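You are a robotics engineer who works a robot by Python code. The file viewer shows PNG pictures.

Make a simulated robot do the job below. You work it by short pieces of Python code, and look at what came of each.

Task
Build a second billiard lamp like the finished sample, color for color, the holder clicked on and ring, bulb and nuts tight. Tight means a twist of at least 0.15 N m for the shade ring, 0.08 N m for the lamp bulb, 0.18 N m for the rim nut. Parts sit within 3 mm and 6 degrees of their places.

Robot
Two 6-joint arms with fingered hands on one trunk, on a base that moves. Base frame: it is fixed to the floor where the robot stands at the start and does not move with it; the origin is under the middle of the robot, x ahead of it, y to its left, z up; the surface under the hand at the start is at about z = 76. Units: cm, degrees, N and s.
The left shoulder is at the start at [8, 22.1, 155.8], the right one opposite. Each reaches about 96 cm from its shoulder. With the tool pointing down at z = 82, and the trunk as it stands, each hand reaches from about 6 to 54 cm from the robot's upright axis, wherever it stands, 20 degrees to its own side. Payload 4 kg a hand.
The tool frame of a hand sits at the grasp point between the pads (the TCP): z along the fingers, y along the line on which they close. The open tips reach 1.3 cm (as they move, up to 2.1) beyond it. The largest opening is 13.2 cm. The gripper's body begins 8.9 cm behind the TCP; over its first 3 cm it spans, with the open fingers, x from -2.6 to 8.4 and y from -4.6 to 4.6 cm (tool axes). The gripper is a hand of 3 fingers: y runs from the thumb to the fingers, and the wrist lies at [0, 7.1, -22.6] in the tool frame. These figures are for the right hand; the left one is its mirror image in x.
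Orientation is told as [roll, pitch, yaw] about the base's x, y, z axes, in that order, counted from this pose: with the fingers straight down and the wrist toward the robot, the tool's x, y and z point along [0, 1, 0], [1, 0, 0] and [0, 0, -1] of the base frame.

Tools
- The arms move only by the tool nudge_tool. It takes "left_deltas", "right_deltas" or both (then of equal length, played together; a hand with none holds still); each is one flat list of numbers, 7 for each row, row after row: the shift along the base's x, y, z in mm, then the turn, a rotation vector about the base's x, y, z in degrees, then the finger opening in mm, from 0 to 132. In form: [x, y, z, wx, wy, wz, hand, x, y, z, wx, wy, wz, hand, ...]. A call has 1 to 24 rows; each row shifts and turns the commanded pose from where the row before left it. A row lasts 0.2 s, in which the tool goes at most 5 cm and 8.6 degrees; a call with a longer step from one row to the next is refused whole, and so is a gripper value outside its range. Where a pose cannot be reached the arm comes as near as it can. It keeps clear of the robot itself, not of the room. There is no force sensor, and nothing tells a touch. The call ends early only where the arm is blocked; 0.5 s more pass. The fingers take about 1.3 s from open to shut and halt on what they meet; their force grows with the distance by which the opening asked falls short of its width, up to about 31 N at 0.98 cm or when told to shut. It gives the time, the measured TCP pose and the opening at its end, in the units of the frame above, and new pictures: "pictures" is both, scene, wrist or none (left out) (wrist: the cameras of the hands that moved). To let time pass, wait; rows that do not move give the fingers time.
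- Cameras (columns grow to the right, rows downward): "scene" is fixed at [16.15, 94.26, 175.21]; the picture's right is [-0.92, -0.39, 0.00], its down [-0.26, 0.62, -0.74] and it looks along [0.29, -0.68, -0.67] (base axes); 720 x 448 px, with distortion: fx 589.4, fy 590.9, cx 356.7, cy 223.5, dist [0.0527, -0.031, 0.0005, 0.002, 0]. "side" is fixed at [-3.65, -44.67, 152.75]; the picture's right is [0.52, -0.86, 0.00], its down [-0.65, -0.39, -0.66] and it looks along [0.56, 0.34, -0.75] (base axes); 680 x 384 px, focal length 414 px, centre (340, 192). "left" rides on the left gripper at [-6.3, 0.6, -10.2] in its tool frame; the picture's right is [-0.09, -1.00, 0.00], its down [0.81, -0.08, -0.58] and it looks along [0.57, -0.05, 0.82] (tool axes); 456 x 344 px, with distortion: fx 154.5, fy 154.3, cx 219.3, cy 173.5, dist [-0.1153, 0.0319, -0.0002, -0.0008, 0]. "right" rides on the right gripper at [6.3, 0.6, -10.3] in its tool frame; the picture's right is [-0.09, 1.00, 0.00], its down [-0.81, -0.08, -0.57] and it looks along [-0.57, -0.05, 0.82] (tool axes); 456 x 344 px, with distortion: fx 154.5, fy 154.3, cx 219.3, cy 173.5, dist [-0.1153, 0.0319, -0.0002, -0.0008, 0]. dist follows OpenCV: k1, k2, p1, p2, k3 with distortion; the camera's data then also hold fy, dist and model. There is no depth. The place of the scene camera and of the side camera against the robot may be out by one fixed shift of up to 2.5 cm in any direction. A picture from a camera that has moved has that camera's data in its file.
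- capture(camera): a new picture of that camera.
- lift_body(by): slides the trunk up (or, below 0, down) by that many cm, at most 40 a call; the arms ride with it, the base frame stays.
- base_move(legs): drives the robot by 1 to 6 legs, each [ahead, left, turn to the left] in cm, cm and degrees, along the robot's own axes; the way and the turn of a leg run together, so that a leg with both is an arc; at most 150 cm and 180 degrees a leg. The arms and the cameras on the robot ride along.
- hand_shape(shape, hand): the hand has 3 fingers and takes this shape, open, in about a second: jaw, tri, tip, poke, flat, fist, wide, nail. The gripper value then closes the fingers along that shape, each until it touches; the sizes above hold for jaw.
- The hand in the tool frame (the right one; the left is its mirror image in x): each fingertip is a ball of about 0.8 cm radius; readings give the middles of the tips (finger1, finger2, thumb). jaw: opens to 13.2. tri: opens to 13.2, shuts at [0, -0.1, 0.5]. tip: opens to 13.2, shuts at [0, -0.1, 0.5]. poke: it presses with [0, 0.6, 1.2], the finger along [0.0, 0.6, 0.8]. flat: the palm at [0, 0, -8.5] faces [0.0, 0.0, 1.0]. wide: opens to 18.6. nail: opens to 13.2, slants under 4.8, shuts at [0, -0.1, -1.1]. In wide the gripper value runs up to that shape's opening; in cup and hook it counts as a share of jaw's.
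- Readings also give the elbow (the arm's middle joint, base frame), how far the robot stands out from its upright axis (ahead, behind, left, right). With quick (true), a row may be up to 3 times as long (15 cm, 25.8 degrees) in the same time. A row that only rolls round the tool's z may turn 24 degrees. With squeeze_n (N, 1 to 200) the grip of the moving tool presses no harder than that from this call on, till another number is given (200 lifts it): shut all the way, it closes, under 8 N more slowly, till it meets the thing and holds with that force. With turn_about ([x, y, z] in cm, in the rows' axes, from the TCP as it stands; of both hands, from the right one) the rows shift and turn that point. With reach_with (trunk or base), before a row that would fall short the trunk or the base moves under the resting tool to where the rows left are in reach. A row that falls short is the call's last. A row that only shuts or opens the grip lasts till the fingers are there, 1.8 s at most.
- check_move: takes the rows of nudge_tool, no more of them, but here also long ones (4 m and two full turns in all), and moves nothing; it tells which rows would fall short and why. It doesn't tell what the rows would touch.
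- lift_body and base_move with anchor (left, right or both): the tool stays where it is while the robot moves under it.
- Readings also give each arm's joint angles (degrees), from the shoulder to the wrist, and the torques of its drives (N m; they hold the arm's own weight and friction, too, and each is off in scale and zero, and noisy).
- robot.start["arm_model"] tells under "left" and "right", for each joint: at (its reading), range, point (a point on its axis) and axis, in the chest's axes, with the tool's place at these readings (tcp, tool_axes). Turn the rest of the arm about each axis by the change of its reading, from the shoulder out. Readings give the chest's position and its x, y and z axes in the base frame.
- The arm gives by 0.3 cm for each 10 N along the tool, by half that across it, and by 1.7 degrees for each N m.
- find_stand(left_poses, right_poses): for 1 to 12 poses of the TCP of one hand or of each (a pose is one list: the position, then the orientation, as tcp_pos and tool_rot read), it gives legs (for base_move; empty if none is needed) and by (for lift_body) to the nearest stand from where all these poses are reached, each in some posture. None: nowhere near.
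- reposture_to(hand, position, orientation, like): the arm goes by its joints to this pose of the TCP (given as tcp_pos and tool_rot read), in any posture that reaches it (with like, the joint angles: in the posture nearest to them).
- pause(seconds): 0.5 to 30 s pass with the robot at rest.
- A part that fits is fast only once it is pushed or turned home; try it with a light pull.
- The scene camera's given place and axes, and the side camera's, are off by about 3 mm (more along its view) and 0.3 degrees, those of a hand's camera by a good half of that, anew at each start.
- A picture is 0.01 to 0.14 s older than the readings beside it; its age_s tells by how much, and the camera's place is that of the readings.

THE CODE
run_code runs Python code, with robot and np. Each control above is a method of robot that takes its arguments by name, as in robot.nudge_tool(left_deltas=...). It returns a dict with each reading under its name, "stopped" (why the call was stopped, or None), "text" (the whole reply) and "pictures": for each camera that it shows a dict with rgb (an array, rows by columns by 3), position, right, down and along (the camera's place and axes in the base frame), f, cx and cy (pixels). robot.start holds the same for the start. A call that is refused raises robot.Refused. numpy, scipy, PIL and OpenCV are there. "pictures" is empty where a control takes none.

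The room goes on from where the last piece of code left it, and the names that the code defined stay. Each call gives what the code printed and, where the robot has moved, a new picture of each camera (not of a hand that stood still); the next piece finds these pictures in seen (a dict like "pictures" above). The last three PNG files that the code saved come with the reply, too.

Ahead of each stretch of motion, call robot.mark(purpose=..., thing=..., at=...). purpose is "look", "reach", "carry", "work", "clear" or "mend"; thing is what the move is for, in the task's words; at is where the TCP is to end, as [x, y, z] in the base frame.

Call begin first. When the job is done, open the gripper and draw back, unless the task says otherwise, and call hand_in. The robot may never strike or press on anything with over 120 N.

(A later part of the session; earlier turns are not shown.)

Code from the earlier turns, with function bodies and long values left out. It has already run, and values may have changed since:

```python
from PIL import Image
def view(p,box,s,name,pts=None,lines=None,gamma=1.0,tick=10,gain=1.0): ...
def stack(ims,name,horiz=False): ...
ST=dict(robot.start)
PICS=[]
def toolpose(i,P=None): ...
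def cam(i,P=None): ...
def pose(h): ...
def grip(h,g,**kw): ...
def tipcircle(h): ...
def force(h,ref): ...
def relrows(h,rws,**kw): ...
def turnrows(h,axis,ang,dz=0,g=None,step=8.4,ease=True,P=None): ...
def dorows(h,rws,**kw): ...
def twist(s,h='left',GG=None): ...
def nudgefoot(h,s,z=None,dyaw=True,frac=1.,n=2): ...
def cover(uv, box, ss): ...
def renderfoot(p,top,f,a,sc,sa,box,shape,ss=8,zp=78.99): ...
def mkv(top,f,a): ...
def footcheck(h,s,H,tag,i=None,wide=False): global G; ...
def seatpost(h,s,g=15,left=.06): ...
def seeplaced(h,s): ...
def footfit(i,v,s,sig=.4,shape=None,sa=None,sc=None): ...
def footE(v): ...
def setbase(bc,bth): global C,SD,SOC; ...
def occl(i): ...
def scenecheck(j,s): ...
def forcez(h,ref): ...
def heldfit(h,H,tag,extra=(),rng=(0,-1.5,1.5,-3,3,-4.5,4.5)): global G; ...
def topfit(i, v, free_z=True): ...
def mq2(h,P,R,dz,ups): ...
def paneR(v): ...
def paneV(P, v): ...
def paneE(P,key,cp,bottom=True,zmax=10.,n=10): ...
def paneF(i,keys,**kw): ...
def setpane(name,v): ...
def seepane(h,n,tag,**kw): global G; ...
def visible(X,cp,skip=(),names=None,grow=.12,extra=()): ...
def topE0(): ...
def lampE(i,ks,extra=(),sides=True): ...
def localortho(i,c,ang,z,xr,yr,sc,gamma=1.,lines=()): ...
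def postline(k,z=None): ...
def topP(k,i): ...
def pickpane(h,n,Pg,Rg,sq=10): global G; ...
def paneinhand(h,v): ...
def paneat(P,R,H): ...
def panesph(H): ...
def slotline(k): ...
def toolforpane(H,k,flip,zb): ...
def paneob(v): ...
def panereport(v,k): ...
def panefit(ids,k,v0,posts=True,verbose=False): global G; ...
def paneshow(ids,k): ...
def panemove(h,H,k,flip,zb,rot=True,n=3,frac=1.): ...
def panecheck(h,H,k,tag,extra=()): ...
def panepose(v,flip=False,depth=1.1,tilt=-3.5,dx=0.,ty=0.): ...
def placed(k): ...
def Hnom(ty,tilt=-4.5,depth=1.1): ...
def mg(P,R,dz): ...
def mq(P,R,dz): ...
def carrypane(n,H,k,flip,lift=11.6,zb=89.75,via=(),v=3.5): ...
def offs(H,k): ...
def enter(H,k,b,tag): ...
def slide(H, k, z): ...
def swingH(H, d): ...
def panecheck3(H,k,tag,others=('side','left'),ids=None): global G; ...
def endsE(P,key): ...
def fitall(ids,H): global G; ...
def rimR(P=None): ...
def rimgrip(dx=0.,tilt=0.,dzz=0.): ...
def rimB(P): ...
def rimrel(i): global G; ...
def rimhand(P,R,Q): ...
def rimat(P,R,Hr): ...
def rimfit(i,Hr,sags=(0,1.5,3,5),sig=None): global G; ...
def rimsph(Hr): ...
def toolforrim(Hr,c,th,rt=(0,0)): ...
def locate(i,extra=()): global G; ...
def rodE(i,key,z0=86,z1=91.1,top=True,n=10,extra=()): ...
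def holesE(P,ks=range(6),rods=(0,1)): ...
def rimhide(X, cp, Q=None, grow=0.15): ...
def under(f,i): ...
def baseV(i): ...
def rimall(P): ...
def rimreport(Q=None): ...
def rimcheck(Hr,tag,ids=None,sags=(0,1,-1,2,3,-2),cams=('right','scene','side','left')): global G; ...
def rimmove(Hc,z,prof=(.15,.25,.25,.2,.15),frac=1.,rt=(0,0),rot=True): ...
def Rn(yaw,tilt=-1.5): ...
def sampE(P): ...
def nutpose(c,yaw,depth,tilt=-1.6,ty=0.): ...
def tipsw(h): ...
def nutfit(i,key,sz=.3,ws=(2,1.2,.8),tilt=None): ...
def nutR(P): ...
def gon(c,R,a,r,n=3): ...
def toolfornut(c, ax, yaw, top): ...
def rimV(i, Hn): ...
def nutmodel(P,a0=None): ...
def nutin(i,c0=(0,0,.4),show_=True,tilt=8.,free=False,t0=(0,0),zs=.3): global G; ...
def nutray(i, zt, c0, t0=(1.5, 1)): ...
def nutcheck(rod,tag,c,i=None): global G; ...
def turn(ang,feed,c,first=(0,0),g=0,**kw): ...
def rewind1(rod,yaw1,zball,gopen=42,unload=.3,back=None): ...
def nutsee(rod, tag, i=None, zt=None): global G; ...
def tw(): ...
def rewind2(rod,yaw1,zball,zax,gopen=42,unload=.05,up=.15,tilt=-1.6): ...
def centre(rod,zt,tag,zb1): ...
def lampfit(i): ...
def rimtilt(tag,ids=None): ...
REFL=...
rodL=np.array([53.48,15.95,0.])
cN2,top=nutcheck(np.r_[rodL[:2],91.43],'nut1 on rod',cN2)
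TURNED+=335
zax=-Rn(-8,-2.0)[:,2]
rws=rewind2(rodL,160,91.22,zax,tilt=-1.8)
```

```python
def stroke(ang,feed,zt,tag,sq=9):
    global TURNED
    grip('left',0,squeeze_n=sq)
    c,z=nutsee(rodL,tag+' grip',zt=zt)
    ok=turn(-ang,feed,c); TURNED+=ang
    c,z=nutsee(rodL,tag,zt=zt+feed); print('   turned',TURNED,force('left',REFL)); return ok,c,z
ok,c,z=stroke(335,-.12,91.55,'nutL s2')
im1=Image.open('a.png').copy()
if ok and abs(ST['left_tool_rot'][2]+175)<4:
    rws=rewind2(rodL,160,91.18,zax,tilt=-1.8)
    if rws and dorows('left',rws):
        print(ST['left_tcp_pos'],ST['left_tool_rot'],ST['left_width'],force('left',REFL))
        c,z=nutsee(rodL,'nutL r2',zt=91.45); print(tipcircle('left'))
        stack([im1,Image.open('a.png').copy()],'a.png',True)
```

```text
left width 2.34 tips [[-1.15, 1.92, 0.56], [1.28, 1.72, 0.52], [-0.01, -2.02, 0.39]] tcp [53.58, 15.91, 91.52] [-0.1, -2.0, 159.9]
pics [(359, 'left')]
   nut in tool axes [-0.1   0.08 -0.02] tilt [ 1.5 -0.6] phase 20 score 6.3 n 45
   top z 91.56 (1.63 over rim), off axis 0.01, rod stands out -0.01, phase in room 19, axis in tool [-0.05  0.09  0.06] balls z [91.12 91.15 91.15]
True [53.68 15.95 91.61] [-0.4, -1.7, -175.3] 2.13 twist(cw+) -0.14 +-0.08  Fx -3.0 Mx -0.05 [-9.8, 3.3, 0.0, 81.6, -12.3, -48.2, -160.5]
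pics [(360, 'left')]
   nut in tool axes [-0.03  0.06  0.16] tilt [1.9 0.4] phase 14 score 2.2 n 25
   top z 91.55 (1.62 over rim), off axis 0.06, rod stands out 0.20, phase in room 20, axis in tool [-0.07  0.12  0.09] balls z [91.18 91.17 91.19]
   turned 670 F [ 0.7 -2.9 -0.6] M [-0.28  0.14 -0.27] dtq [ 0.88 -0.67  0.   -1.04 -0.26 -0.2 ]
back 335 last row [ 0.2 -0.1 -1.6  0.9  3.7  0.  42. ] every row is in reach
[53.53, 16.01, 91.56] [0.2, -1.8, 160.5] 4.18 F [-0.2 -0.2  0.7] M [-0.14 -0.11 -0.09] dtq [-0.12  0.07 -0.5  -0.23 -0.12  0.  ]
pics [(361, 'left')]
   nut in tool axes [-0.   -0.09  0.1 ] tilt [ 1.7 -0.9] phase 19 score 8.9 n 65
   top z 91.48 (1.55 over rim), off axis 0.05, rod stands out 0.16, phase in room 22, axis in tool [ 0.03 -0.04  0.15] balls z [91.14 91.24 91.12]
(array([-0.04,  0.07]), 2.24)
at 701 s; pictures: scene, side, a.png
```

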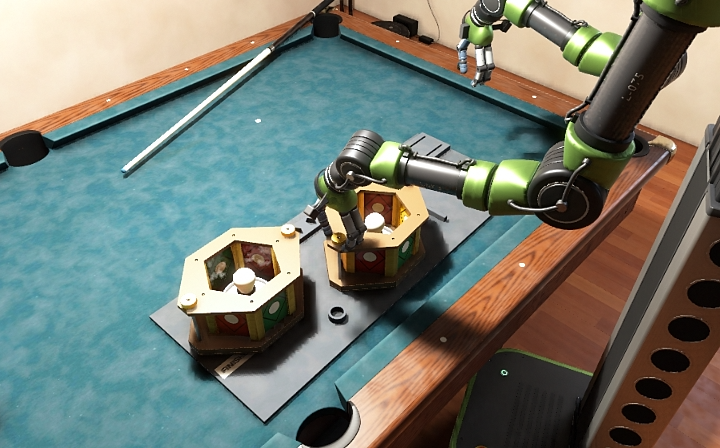

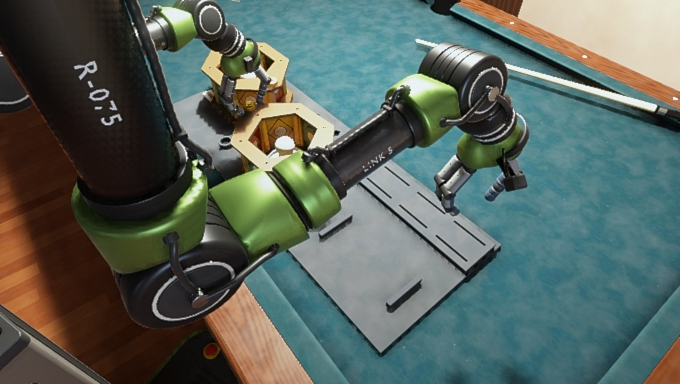

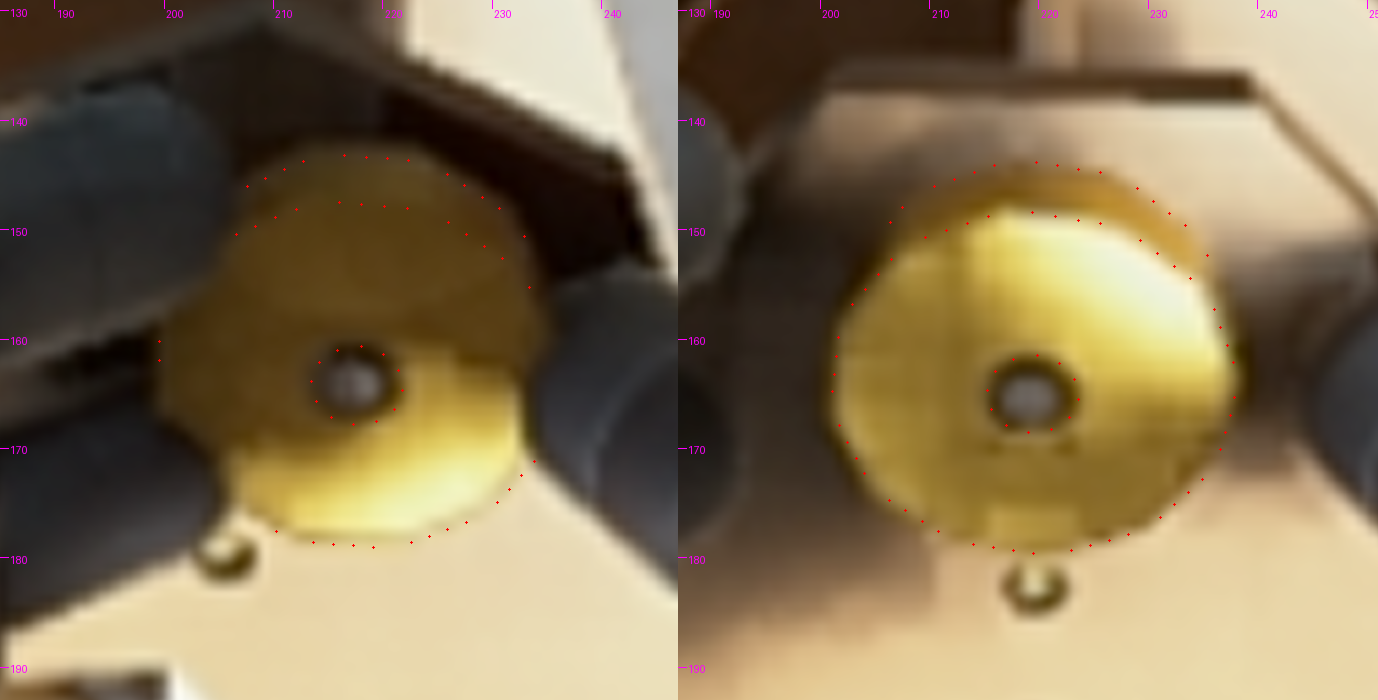

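```python
ok,c,z=stroke(335,-.1,91.46,'nutL s3')
im1=Image.open('a.png').copy()
if ok and abs(ST['left_tool_rot'][2]+175)<4:
    rws=rewind2(rodL,160,91.15,zax,tilt=-1.8)
    if rws and dorows('left',rws):
        print(ST['left_tcp_pos'],ST['left_tool_rot'],ST['left_width'],force('left',REFL))
        c,z=nutsee(rodL,'nutL r3',zt=91.37); print(tipcircle('left'))
        stack([im1,Image.open('a.png').copy()],'a.png',True)
        Q=rimtilt('L r3')
```

```text
left width 2.21 tips [[-1.18, 1.51, 0.47], [1.16, 1.58, 0.45], [0.05, -2.26, 0.41]] tcp [53.51, 16.05, 91.61] [0.1, -1.8, 160.4]
pics [(362, 'left')]
   nut in tool axes [ 0.02 -0.11  0.13] tilt [ 1.7 -0.5] phase 15 score 6.5 n 41
   top z 91.48 (1.55 over rim), off axis 0.04, rod stands out -0.04, phase in room 26, axis in tool [ 0.06 -0.07  0.19] balls z [91.25 91.28 91.2 ]
True [53.55 16.06 91.53] [0.1, -1.8, -174.9] 2.08 twist(cw+) -0.01 +-0.08  Fx 1.3 Mx 0.58 [-9.6, 3.1, 0.0, 81.8, -12.1, -48.1, -160.1]
pics [(363, 'left')]
   nut in tool axes [-0.04  0.01  0.18] tilt [ 1.2 -0.9] phase 16 score 2.1 n 25
   top z 91.32 (1.39 over rim), off axis 0.03, rod stands out 0.32, phase in room 19, axis in tool [ 0.04 -0.02  0.3 ] balls z [91.12 91.22 91.15]
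   turned 1005 F [-3.2 -1.  -0.6] M [ 0.07  0.01 -0.14] dtq [ 0.84  2.25  1.16 -0.28  0.68  0.09]
back 335 last row [ 0.6 -0.3 -1.7  0.9  3.7 -0.  42. ] every row is in reach
[53.58, 15.82, 91.61] [0.0, -1.8, 160.0] 4.16 F [-0.6 -0.7  1. ] M [-0.02 -0.16  0.08] dtq [ 0.28  0.33 -0.67 -0.18 -0.14 -0.12]
pics [(364, 'left')]
   nut in tool axes [-0.15  0.04  0.26] tilt [ 1.8 -0.9] phase 20 score 7.5 n 53
   top z 91.38 (1.45 over rim), off axis 0.04, rod stands out 0.23, phase in room 20, axis in tool [-0.09  0.08  0.36] balls z [91.32 91.3  91.28]
(array([0.1 , 0.02]), 2.27)
pics [(365, 'scene')]
   rim ends z: L 89.75 R 89.78 centre [50.33  3.81 89.77] tilt [0.14 0.07] yaw 75.26
at 718 s; pictures: scene, side, a.png, b.png
```

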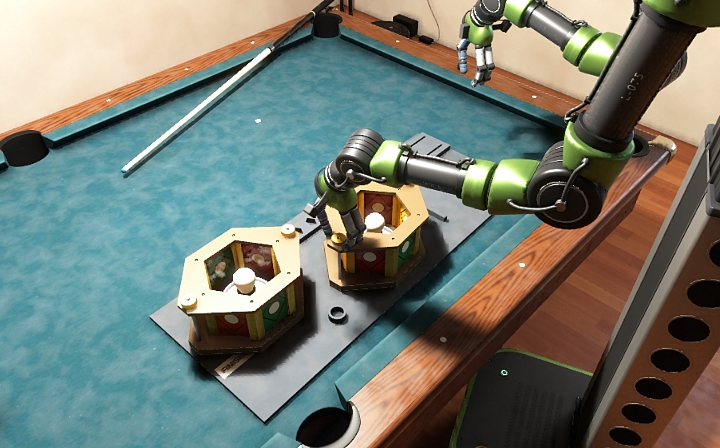

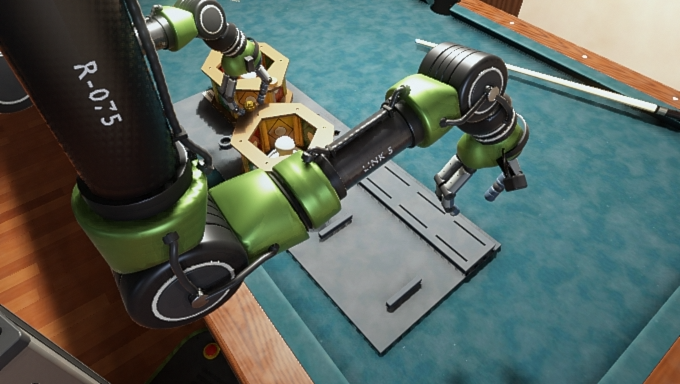

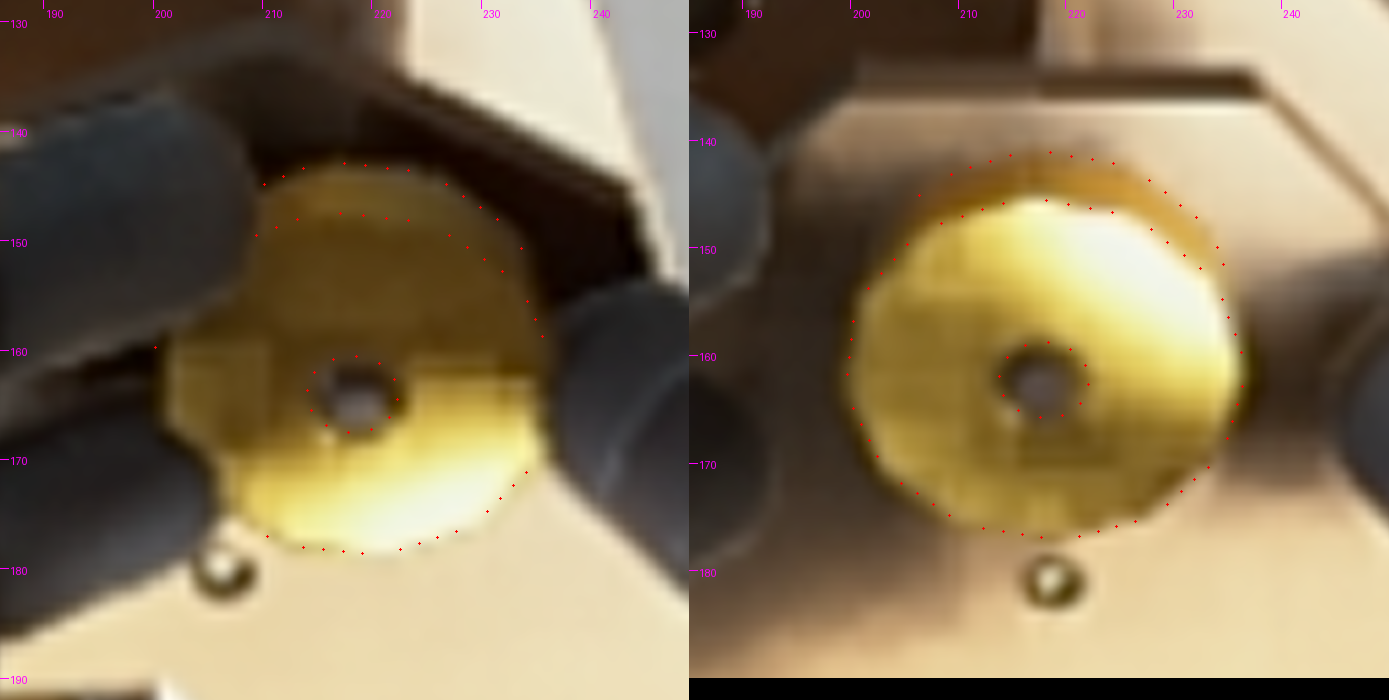

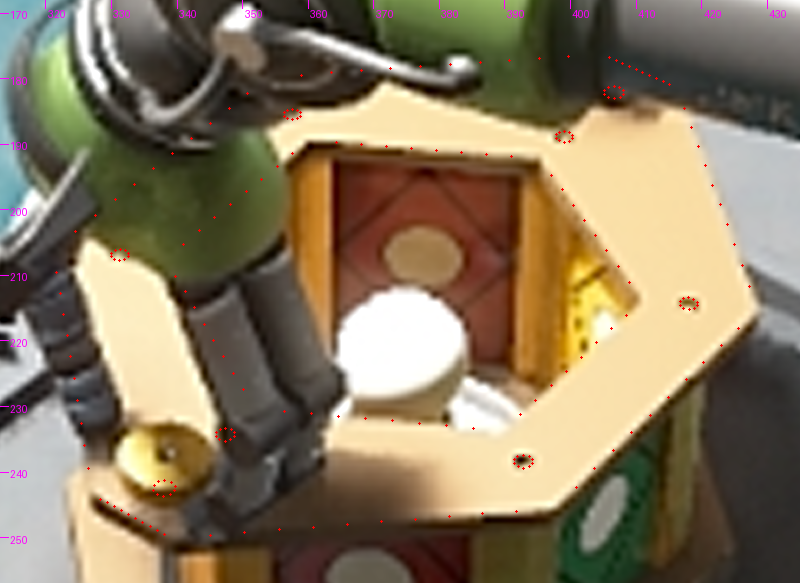

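```python
P_,R_=toolpose(364); d=R_@(c-[0,.03,c[2]]); print(d.round(2))
relrows('left',[[d[0]*8,d[1]*8,-1.7,0,0,0,38],[0,0,0,0,0,0,0]],squeeze_n=9); print(ST['left_width'],ST['left_fingertips'])
c,z=nutsee(rodL,'nutL s4 grip',zt=91.37)
ok=turn(-335,-.08,c); TURNED+=335
c,z=nutsee(rodL,'nutL s4',zt=91.28); print('   turned',TURNED,force('left',REFL))
```

```text
[-0.02  0.1   0.  ]
2.1 [[-1.27, 1.58, 0.62], [1.2, 1.86, 0.5], [0.01, -2.14, 0.42]]
pics [(366, 'left')]
   nut in tool axes [ 0.06 -0.01  0.17] tilt [ 2.  -0.6] phase 19 score 6.4 n 43
   top z 91.40 (1.47 over rim), off axis 0.04, rod stands out -0.03, phase in room 21, axis in tool [0.06 0.03 0.18] balls z [91.01 91.14 91.1 ]
True [53.62 15.97 91.39] [0.0, -1.9, -175.2] 2.14 twist(cw+) 0.12 +-0.08  Fx -0.2 Mx -0.15 [-9.5, 3.1, 0.0, 81.6, -11.9, -48.0, -160.7]
pics [(367, 'left')]
   nut in tool axes [0.   0.02 0.13] tilt [1.6 0.3] phase 21 score 2.3 n 27
   top z 91.31 (1.39 over rim), off axis 0.06, rod stands out 0.27, phase in room 14, axis in tool [0.03 0.08 0.17] balls z [91.04 91.08 90.98]
   turned 1340 F [ 1.2 -0.9 -2.5] M [-0.16  0.11 -0.04] dtq [ 0.01  0.07  0.77 -0.42 -0.09 -0.14]
at 729 s; pictures: scene, left, side, a.png
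```

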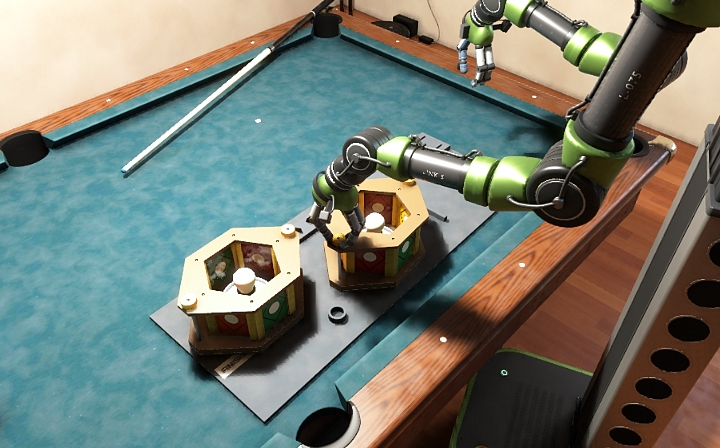

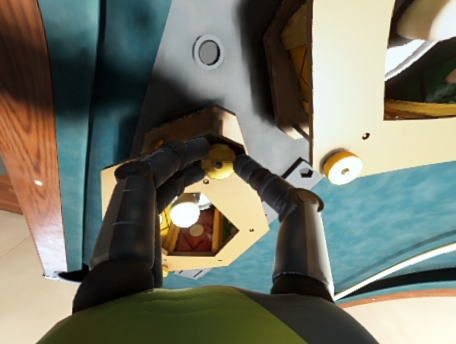

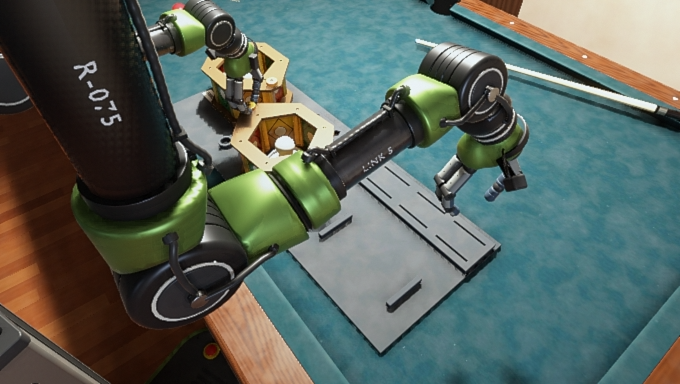

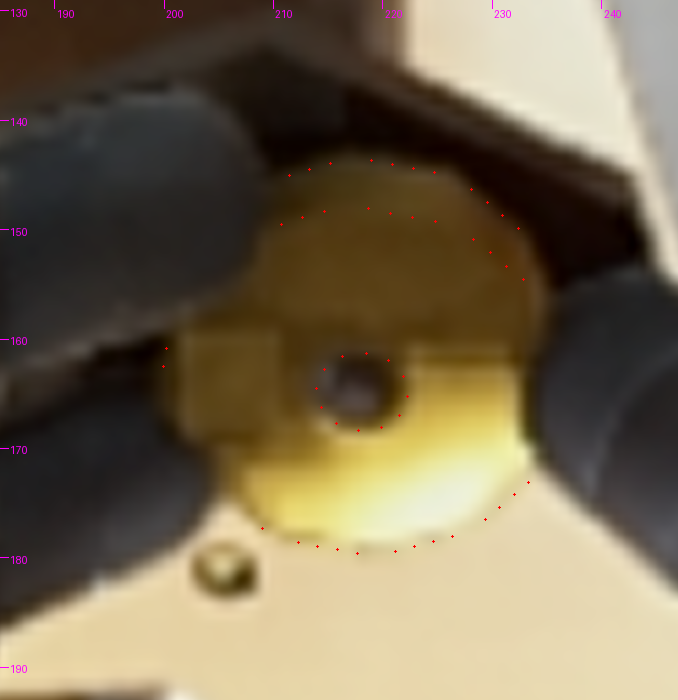

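```python
rws=rewind2(rodL,160,91.12,zax,tilt=-1.8)
if rws and dorows('left',rws):
    print(ST['left_tcp_pos'],ST['left_tool_rot'],ST['left_width'],force('left',REFL),twist(ST)); REFL=dict(ST)
    c,z=nutsee(rodL,'nutL r4',zt=91.28); print(tipcircle('left'))
```

```text
back 335 last row [ 0.4 -0.3 -0.6  0.9  3.7 -0.  42. ] every row is in reach
[53.51, 15.95, 91.63] [-0.1, -1.7, 159.9] 4.23 F [-0.7 -0.1  2.2] M [-0.16 -0.12 -0.17] dtq [-0.12 -0.23 -0.96 -0.28 -0.08  0.05] twist(cw+) -0.14 +-0.08  Fx -0.2 Mx -0.18
pics [(368, 'left')]
   nut in tool axes [-0.09 -0.08  0.32] tilt [ 1.8 -0.6] phase 26 score 8.4 n 59
   top z 91.29 (1.36 over rim), off axis 0.03, rod stands out 0.30, phase in room 14, axis in tool [-0.04 -0.05  0.41] balls z [91.26 91.28 91.17]
(array([-0.11,  0.01]), 2.29)
at 734 s; pictures: scene, left, side, a.png
```

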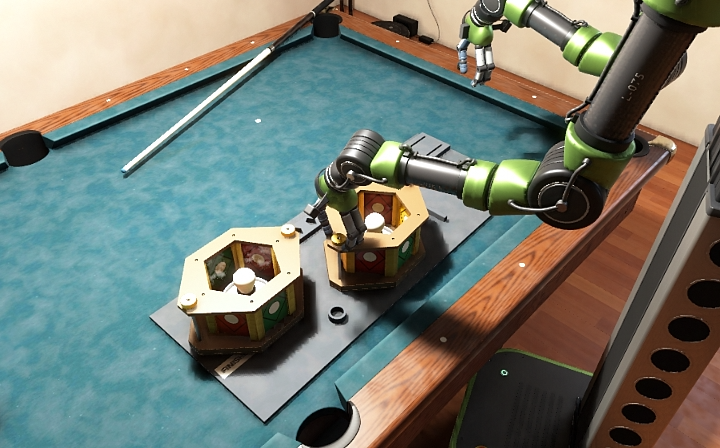

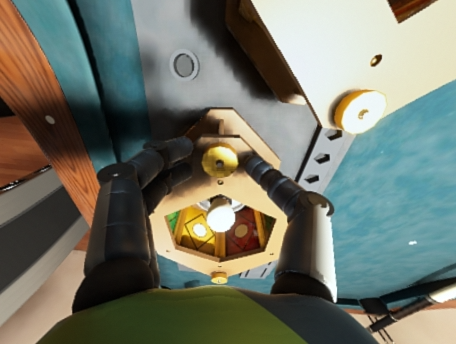

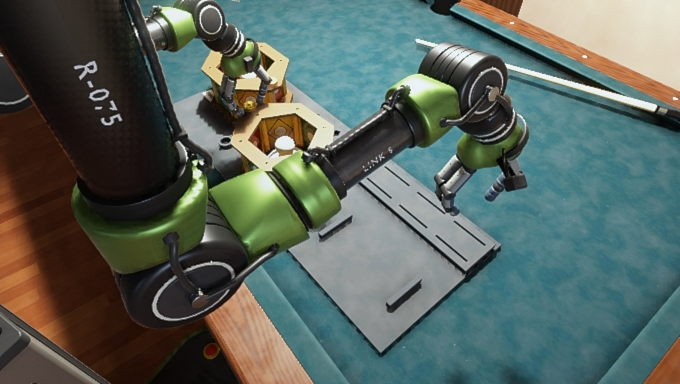

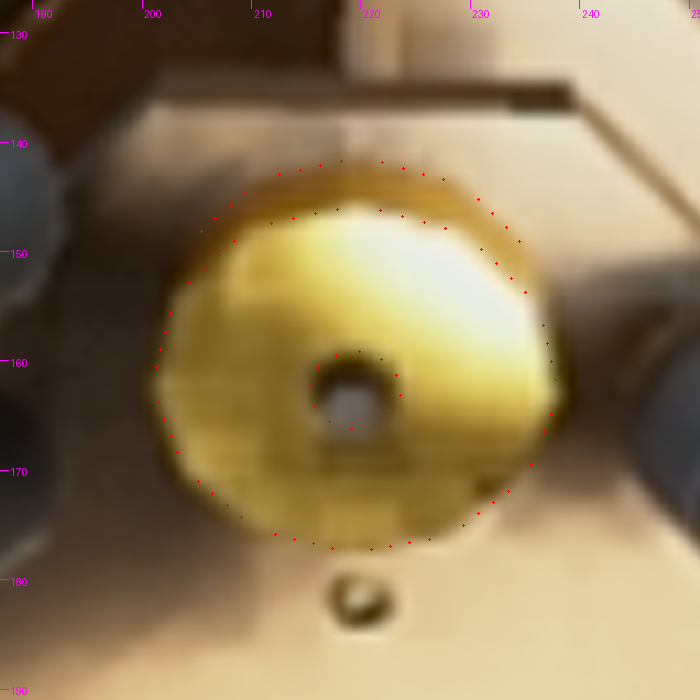

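```python
P_,R_=toolpose(368); d=R_@(c-[0,.03,c[2]]); print(d.round(2))
relrows('left',[[d[0]*8,d[1]*8,-1.7,0,0,0,38],[0,0,0,0,0,0,0]],squeeze_n=16); print(ST['left_width'],ST['left_fingertips'],twist(ST))
c,z=nutsee(rodL,'nutL s5 grip',zt=91.28)
cS5=c.copy(); ims=[Image.open('a.png').copy()]
for ang in (60,40):
    ok=turn(-ang,-.01,cS5); TURNED+=ang
    c,z=nutsee(rodL,'nutL s5',zt=91.27); print('   turned',TURNED,force('left',REFL)); ims.append(Image.open('a.png').copy())
    if tw()>.2: break
stack([im.resize((460,460)) for im in ims],'a.png',True)
```

```text
[ 0.09  0.01 -0.  ]
2.2 [[-1.24, 1.78, 0.46], [1.15, 1.67, 0.51], [-0.02, -1.98, 0.3]] twist(cw+) -0.03 +-0.08  Fx -1.0 Mx -0.33
pics [(369, 'left')]
   nut in tool axes [-0.16  0.06  0.09] tilt [ 1.8 -0.7] phase 23 score 5.7 n 41
   top z 91.27 (1.35 over rim), off axis 0.03, rod stands out 0.32, phase in room 16, axis in tool [-0.09  0.09  0.2 ] balls z [91.06 91.01 91.11]
True [53.33 15.95 91.49] [-0.1, -1.7, 100.1] 2.16 twist(cw+) -0.01 +-0.06  Fx -0.3 Mx -1.06 [0.4, 10.4, 0.0, 72.4, 38.8, -78.2, 92.9]
pics [(370, 'left')]
   nut in tool axes [-0.16 -0.01  0.19] tilt [ 1.7 -0. ] phase 22 score 6.2 n 37
   top z 91.23 (1.30 over rim), off axis 0.05, rod stands out 0.36, phase in room 19, axis in tool [-0.12  0.04  0.26] balls z [91.04 91.03 91.03]
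   turned 1400 F [-0.1 -3.3 -4.1] M [-0.1  -0.25  0.23] dtq [ 1.11  2.83  0.43 -0.63 -0.26 -0.1 ]
True [53.16 16.06 91.49] [-0.2, -1.3, 60.0] 2.07 twist(cw+) -0.07 +-0.06  Fx 0.2 Mx 0.20 [-0.4, 18.1, 0.0, 61.7, 33.5, -99.3, 60.1]
pics [(371, 'left')]
   nut in tool axes [-0.23  0.04  0.19] tilt [ 1.8 -0.5] phase 13 score 5.6 n 34
   top z 91.19 (1.26 over rim), off axis 0.05, rod stands out 0.32, phase in room 17, axis in tool [-0.18  0.09  0.27] balls z [91.17 91.06 91.17]
   turned 1440 F [-0.5  0.3 -7.4] M [ 0.05 -0.39  0.19] dtq [-0.27  5.31  0.18  0.52 -0.62 -0.01]
at 740 s; pictures: scene, left, side, a.png
```

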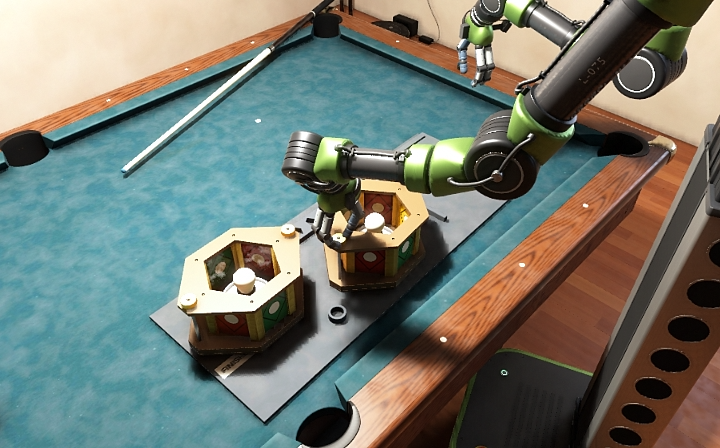

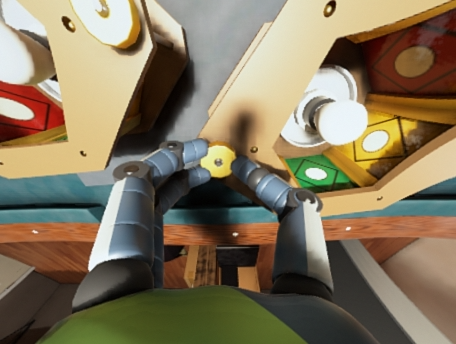

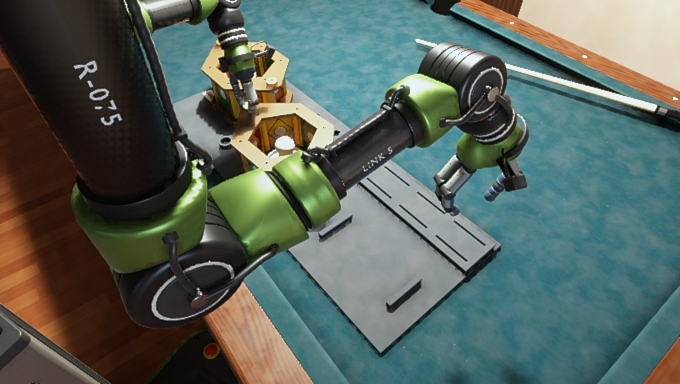

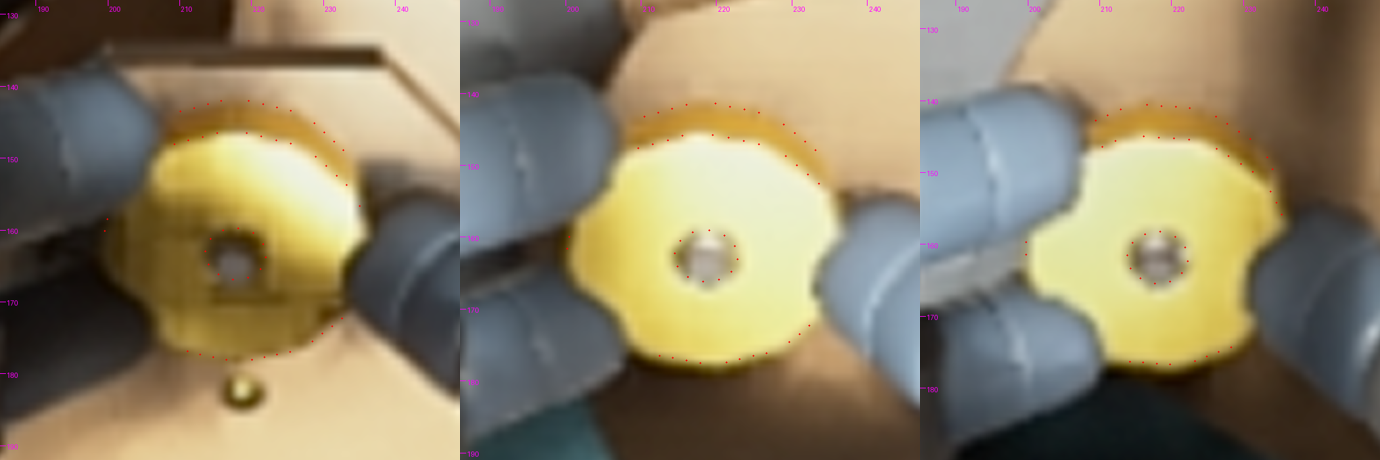

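```python
for i in (366,367,369,370,371):
    s=PICS[i]['st']; t=np.array(s['left_fingertips']); print(i,s['left_tcp_pos'],s['left_tool_rot'],s['left_width'],t.tolist(),twist(s))
print(tipcircle('left'))
ims=[view(cam(i),(170,125,270,200),6.5,None,gamma=1.0) for i in (369,370,371)]
ims.append(view(cam([k for k in range(340,351) if PICS[k]['cam']=='left'][-1]),(170,125,270,200),6.5,None,gamma=1.0))
stack([stack(ims[:2],None,True),stack(ims[2:],None,True)],'a.png')
Q=rimtilt('L s5')
```

```text
366 [53.5, 16.02, 91.54] [0.0, -1.7, 160.1] 2.1 [[-1.27, 1.58, 0.62], [1.2, 1.86, 0.5], [0.01, -2.14, 0.42]] twist(cw+) -0.05 +-0.08  Fx 0.6 Mx -0.09
367 [53.62, 15.97, 91.39] [0.0, -1.9, -175.2] 2.14 [[-1.22, 1.62, 0.49], [1.18, 1.73, 0.46], [0.01, -1.98, 0.43]] twist(cw+) 0.12 +-0.08  Fx -0.2 Mx -0.15
369 [53.57, 15.83, 91.37] [-0.1, -1.8, 159.7] 2.2 [[-1.24, 1.78, 0.46], [1.15, 1.67, 0.51], [-0.02, -1.98, 0.3]] twist(cw+) -0.03 +-0.08  Fx -1.0 Mx -0.33
370 [53.33, 15.95, 91.49] [-0.1, -1.7, 100.1] 2.16 [[-1.18, 1.67, 0.49], [1.2, 1.48, 0.49], [0.01, -1.96, 0.4]] twist(cw+) -0.01 +-0.06  Fx -0.3 Mx -1.06
371 [53.16, 16.06, 91.49] [-0.2, -1.3, 60.0] 2.07 [[-1.15, 1.68, 0.33], [1.17, 1.34, 0.42], [0.0, -1.74, 0.25]] twist(cw+) -0.07 +-0.06  Fx 0.2 Mx 0.20
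(array([-0.2,  0.1]), 1.05)
pics [(372, 'scene')]
   rim ends z: L 89.71 R 89.78 centre [50.33  3.81 89.74] tilt [0.27 0.15] yaw 75.25
at 740 s; pictures: a.png, b.png
```

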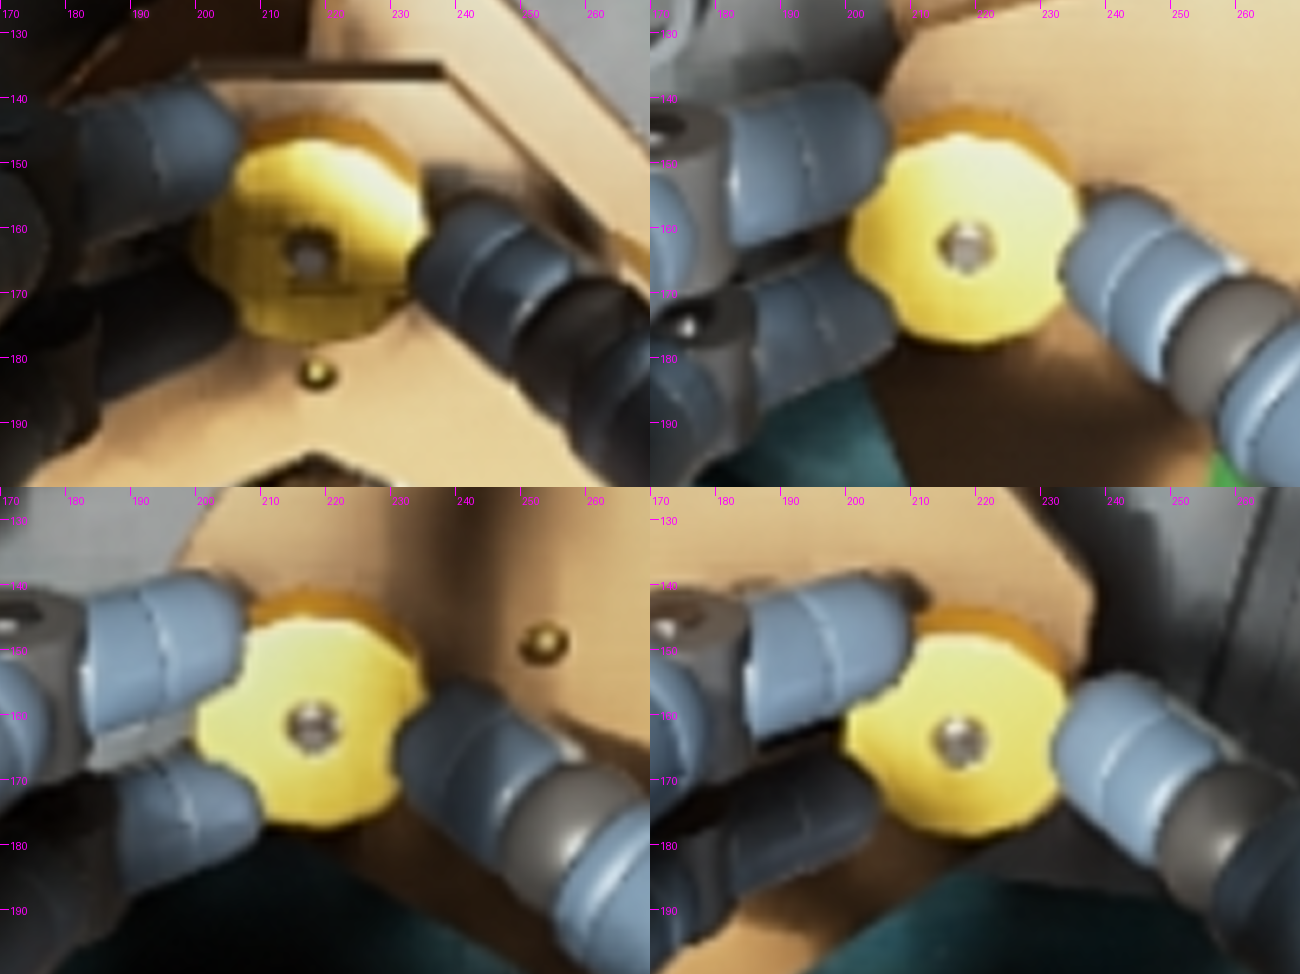

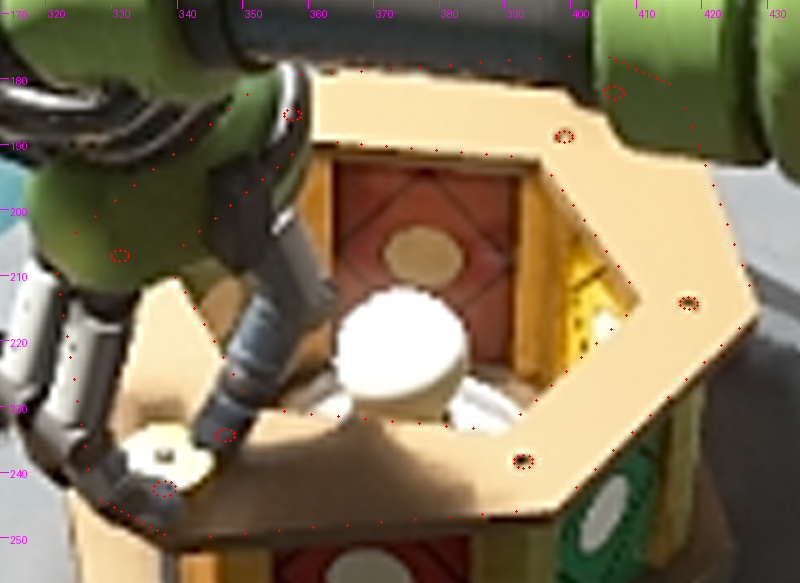

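```python
P,R=pose('left')
rws=[[0,0,1.0,0,0,0,38]]+turnrows('left',P,45,dz=.1,g=38)
if dorows('left',rws):
    print(ST['left_tcp_pos'],ST['left_tool_rot'],ST['left_width'],twist(ST)); REFL=dict(ST)
    c,z=nutsee(rodL,'nutL r5',zt=91.23); print(tipcircle('left'))
```

```text
[53.31, 16.18, 91.68] [0.0, -1.6, 104.9] 3.9 twist(cw+) -0.06 +-0.06  Fx -0.3 Mx 0.07
pics [(373, 'left')]
   nut in tool axes [-0.19 -0.21  0.48] tilt [ 1.6 -0.6] phase 2 score 11.3 n 63
   top z 91.21 (1.29 over rim), off axis 0.06, rod stands out 0.35, phase in room 13, axis in tool [-0.14 -0.16  0.57] balls z [91.4  91.35 91.31]
(array([-0.2 ,  0.06]), 2.08)
at 742 s; pictures: scene, left, side, a.png
```

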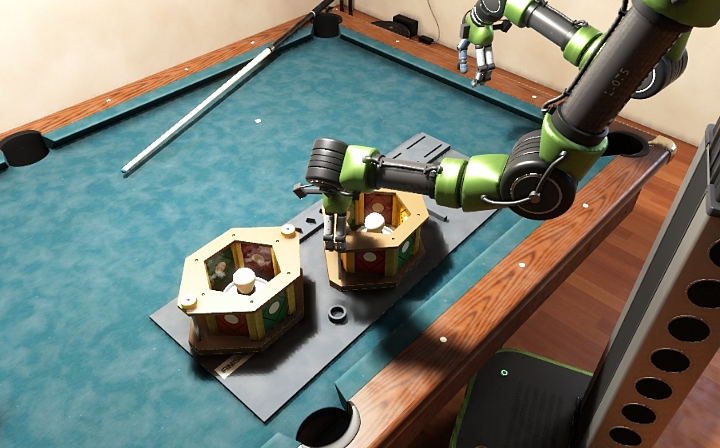

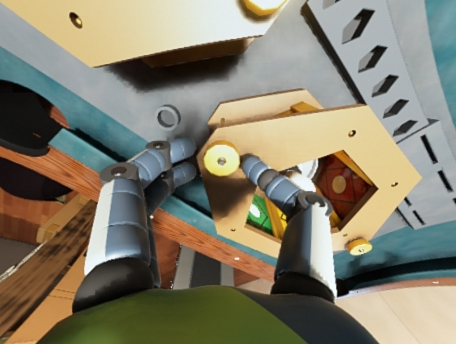

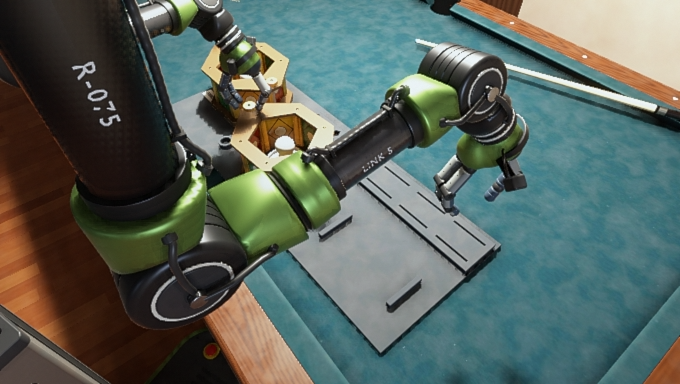

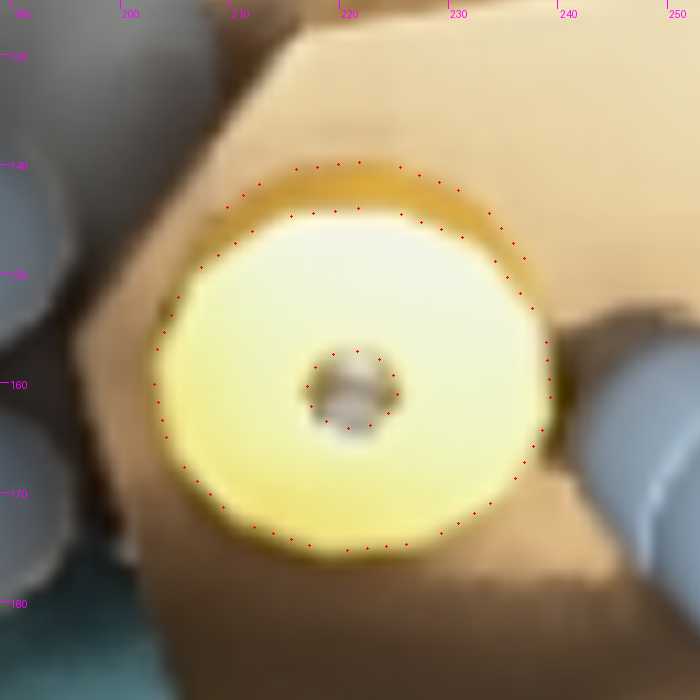

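```python
P_,R_=toolpose(373); d=R_@(c-[-.03,.03,c[2]]); print(d.round(2))
relrows('left',[[d[0]*10,d[1]*10,-1.0,0,0,0,32],[0,0,-3.0,0,0,0,30],[0,0,0,0,0,0,0]],squeeze_n=14); print(ST['left_tcp_pos'],ST['left_width'],ST['left_fingertips'],twist(ST),force('left',REFL),tipcircle('left'))
c,z=nutsee(rodL,'nutL s6 grip',zt=91.22)
```

```text
[ 0.15 -0.15 -0.01]
[53.54, 15.93, 91.35] 2.6 [[-1.2, 1.78, 0.35], [1.17, 1.64, 0.46], [-0.01, -2.02, 0.37]] twist(cw+) -0.08 +-0.06  Fx -0.0 Mx -0.58 F [-0.2 -2.2  1.1] M [-0.04 -0.22  0.02] dtq [ 0.91  0.26 -1.13 -0.6  -0.13  0.05] (array([-0.11,  0.03]), 1.26)
pics [(374, 'left')]
   nut in tool axes [-0.07  0.05  0.1 ] tilt [ 1.9 -0.3] phase 3 score 6.5 n 40
   top z 91.21 (1.28 over rim), off axis 0.04, rod stands out 0.37, phase in room 12, axis in tool [-0.01  0.09  0.19] balls z [91.09 90.97 90.97]
at 744 s; pictures: scene, left, side, a.png
```

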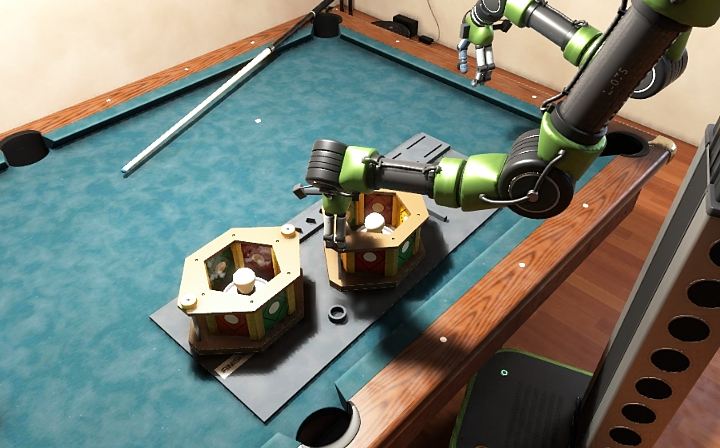

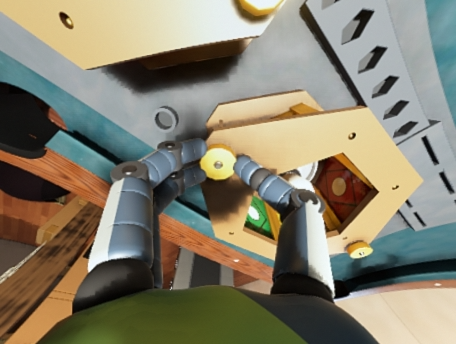

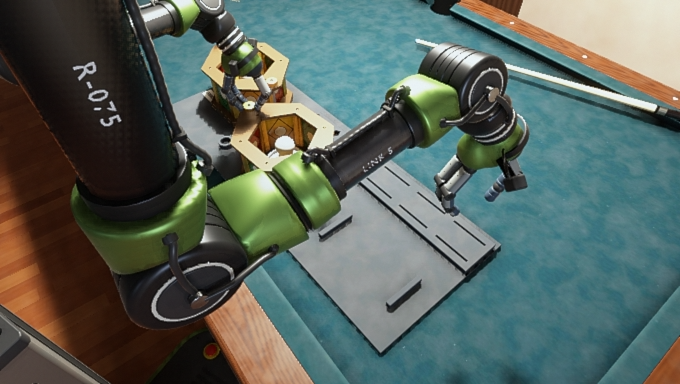

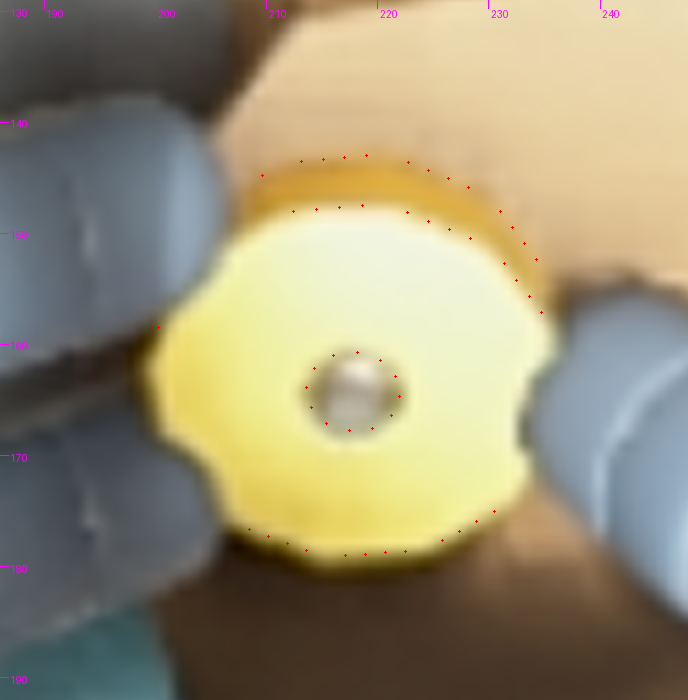

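```python
cS=c.copy(); ims=[Image.open('a.png').copy()]
for k,ang in enumerate((35,35)):
    ok=turn(-ang,-.1 if k==0 else -.02,cS); TURNED+=ang
    c,z=nutsee(rodL,'nutL s6',zt=91.21); print('   turned',TURNED,force('left',REFL),tipcircle('left')); ims.append(Image.open('a.png').copy())
    if tw()>.18 or tipcircle('left')[1]<1.12: break
stack([im.resize((460,460)) for im in ims],'a.png',True)
```

```text
True [53.39 15.91 91.19] [-0.4, -1.6, 70.0] 2.53 twist(cw+) 0.03 +-0.06  Fx 1.4 Mx -0.36 [-0.1, 16.4, 0.0, 64.0, 36.0, -94.1, 68.1]
pics [(375, 'left')]
   nut in tool axes [-0.09  0.15  0.02] tilt [ 1.7 -0.7] phase 28 score 5.5 n 39
   top z 91.20 (1.27 over rim), off axis 0.03, rod stands out 0.27, phase in room 12, axis in tool [-0.03  0.11  0.11] balls z [90.92 90.88 90.91]
   turned 1475 F [ 0.1 -2.6 -0.5] M [ 0.07 -0.37  0.24] dtq [ 1.01  1.68 -1.88 -0.53 -0.51  0.1 ] (array([-0.03,  0.04]), 1.2)
True [53.29 16.   91.34] [-0.2, -1.5, 35.4] 2.51 twist(cw+) 0.22 +-0.06  Fx 1.5 Mx -0.57 [-2.5, 22.7, 0.0, 54.5, 23.9, -107.7, 38.9]
pics [(376, 'left')]
   nut in tool axes [-0.12  0.12  0.12] tilt [ 1.6 -0.4] phase 26 score 5.4 n 41
   top z 91.07 (1.14 over rim), off axis 0.02, rod stands out -0.24, phase in room 9, axis in tool [-0.01  0.14  0.29] balls z [90.98 91.04 90.96]
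   turned 1510 F [-1.1 -3.2 -0.8] M [-0.04 -0.34  0.46] dtq [ 0.87  2.86 -1.88 -0.89 -0.37 -0.04] (array([-0.1,  0.1]), 1.26)
at 747 s; pictures: scene, left, side, a.png
```

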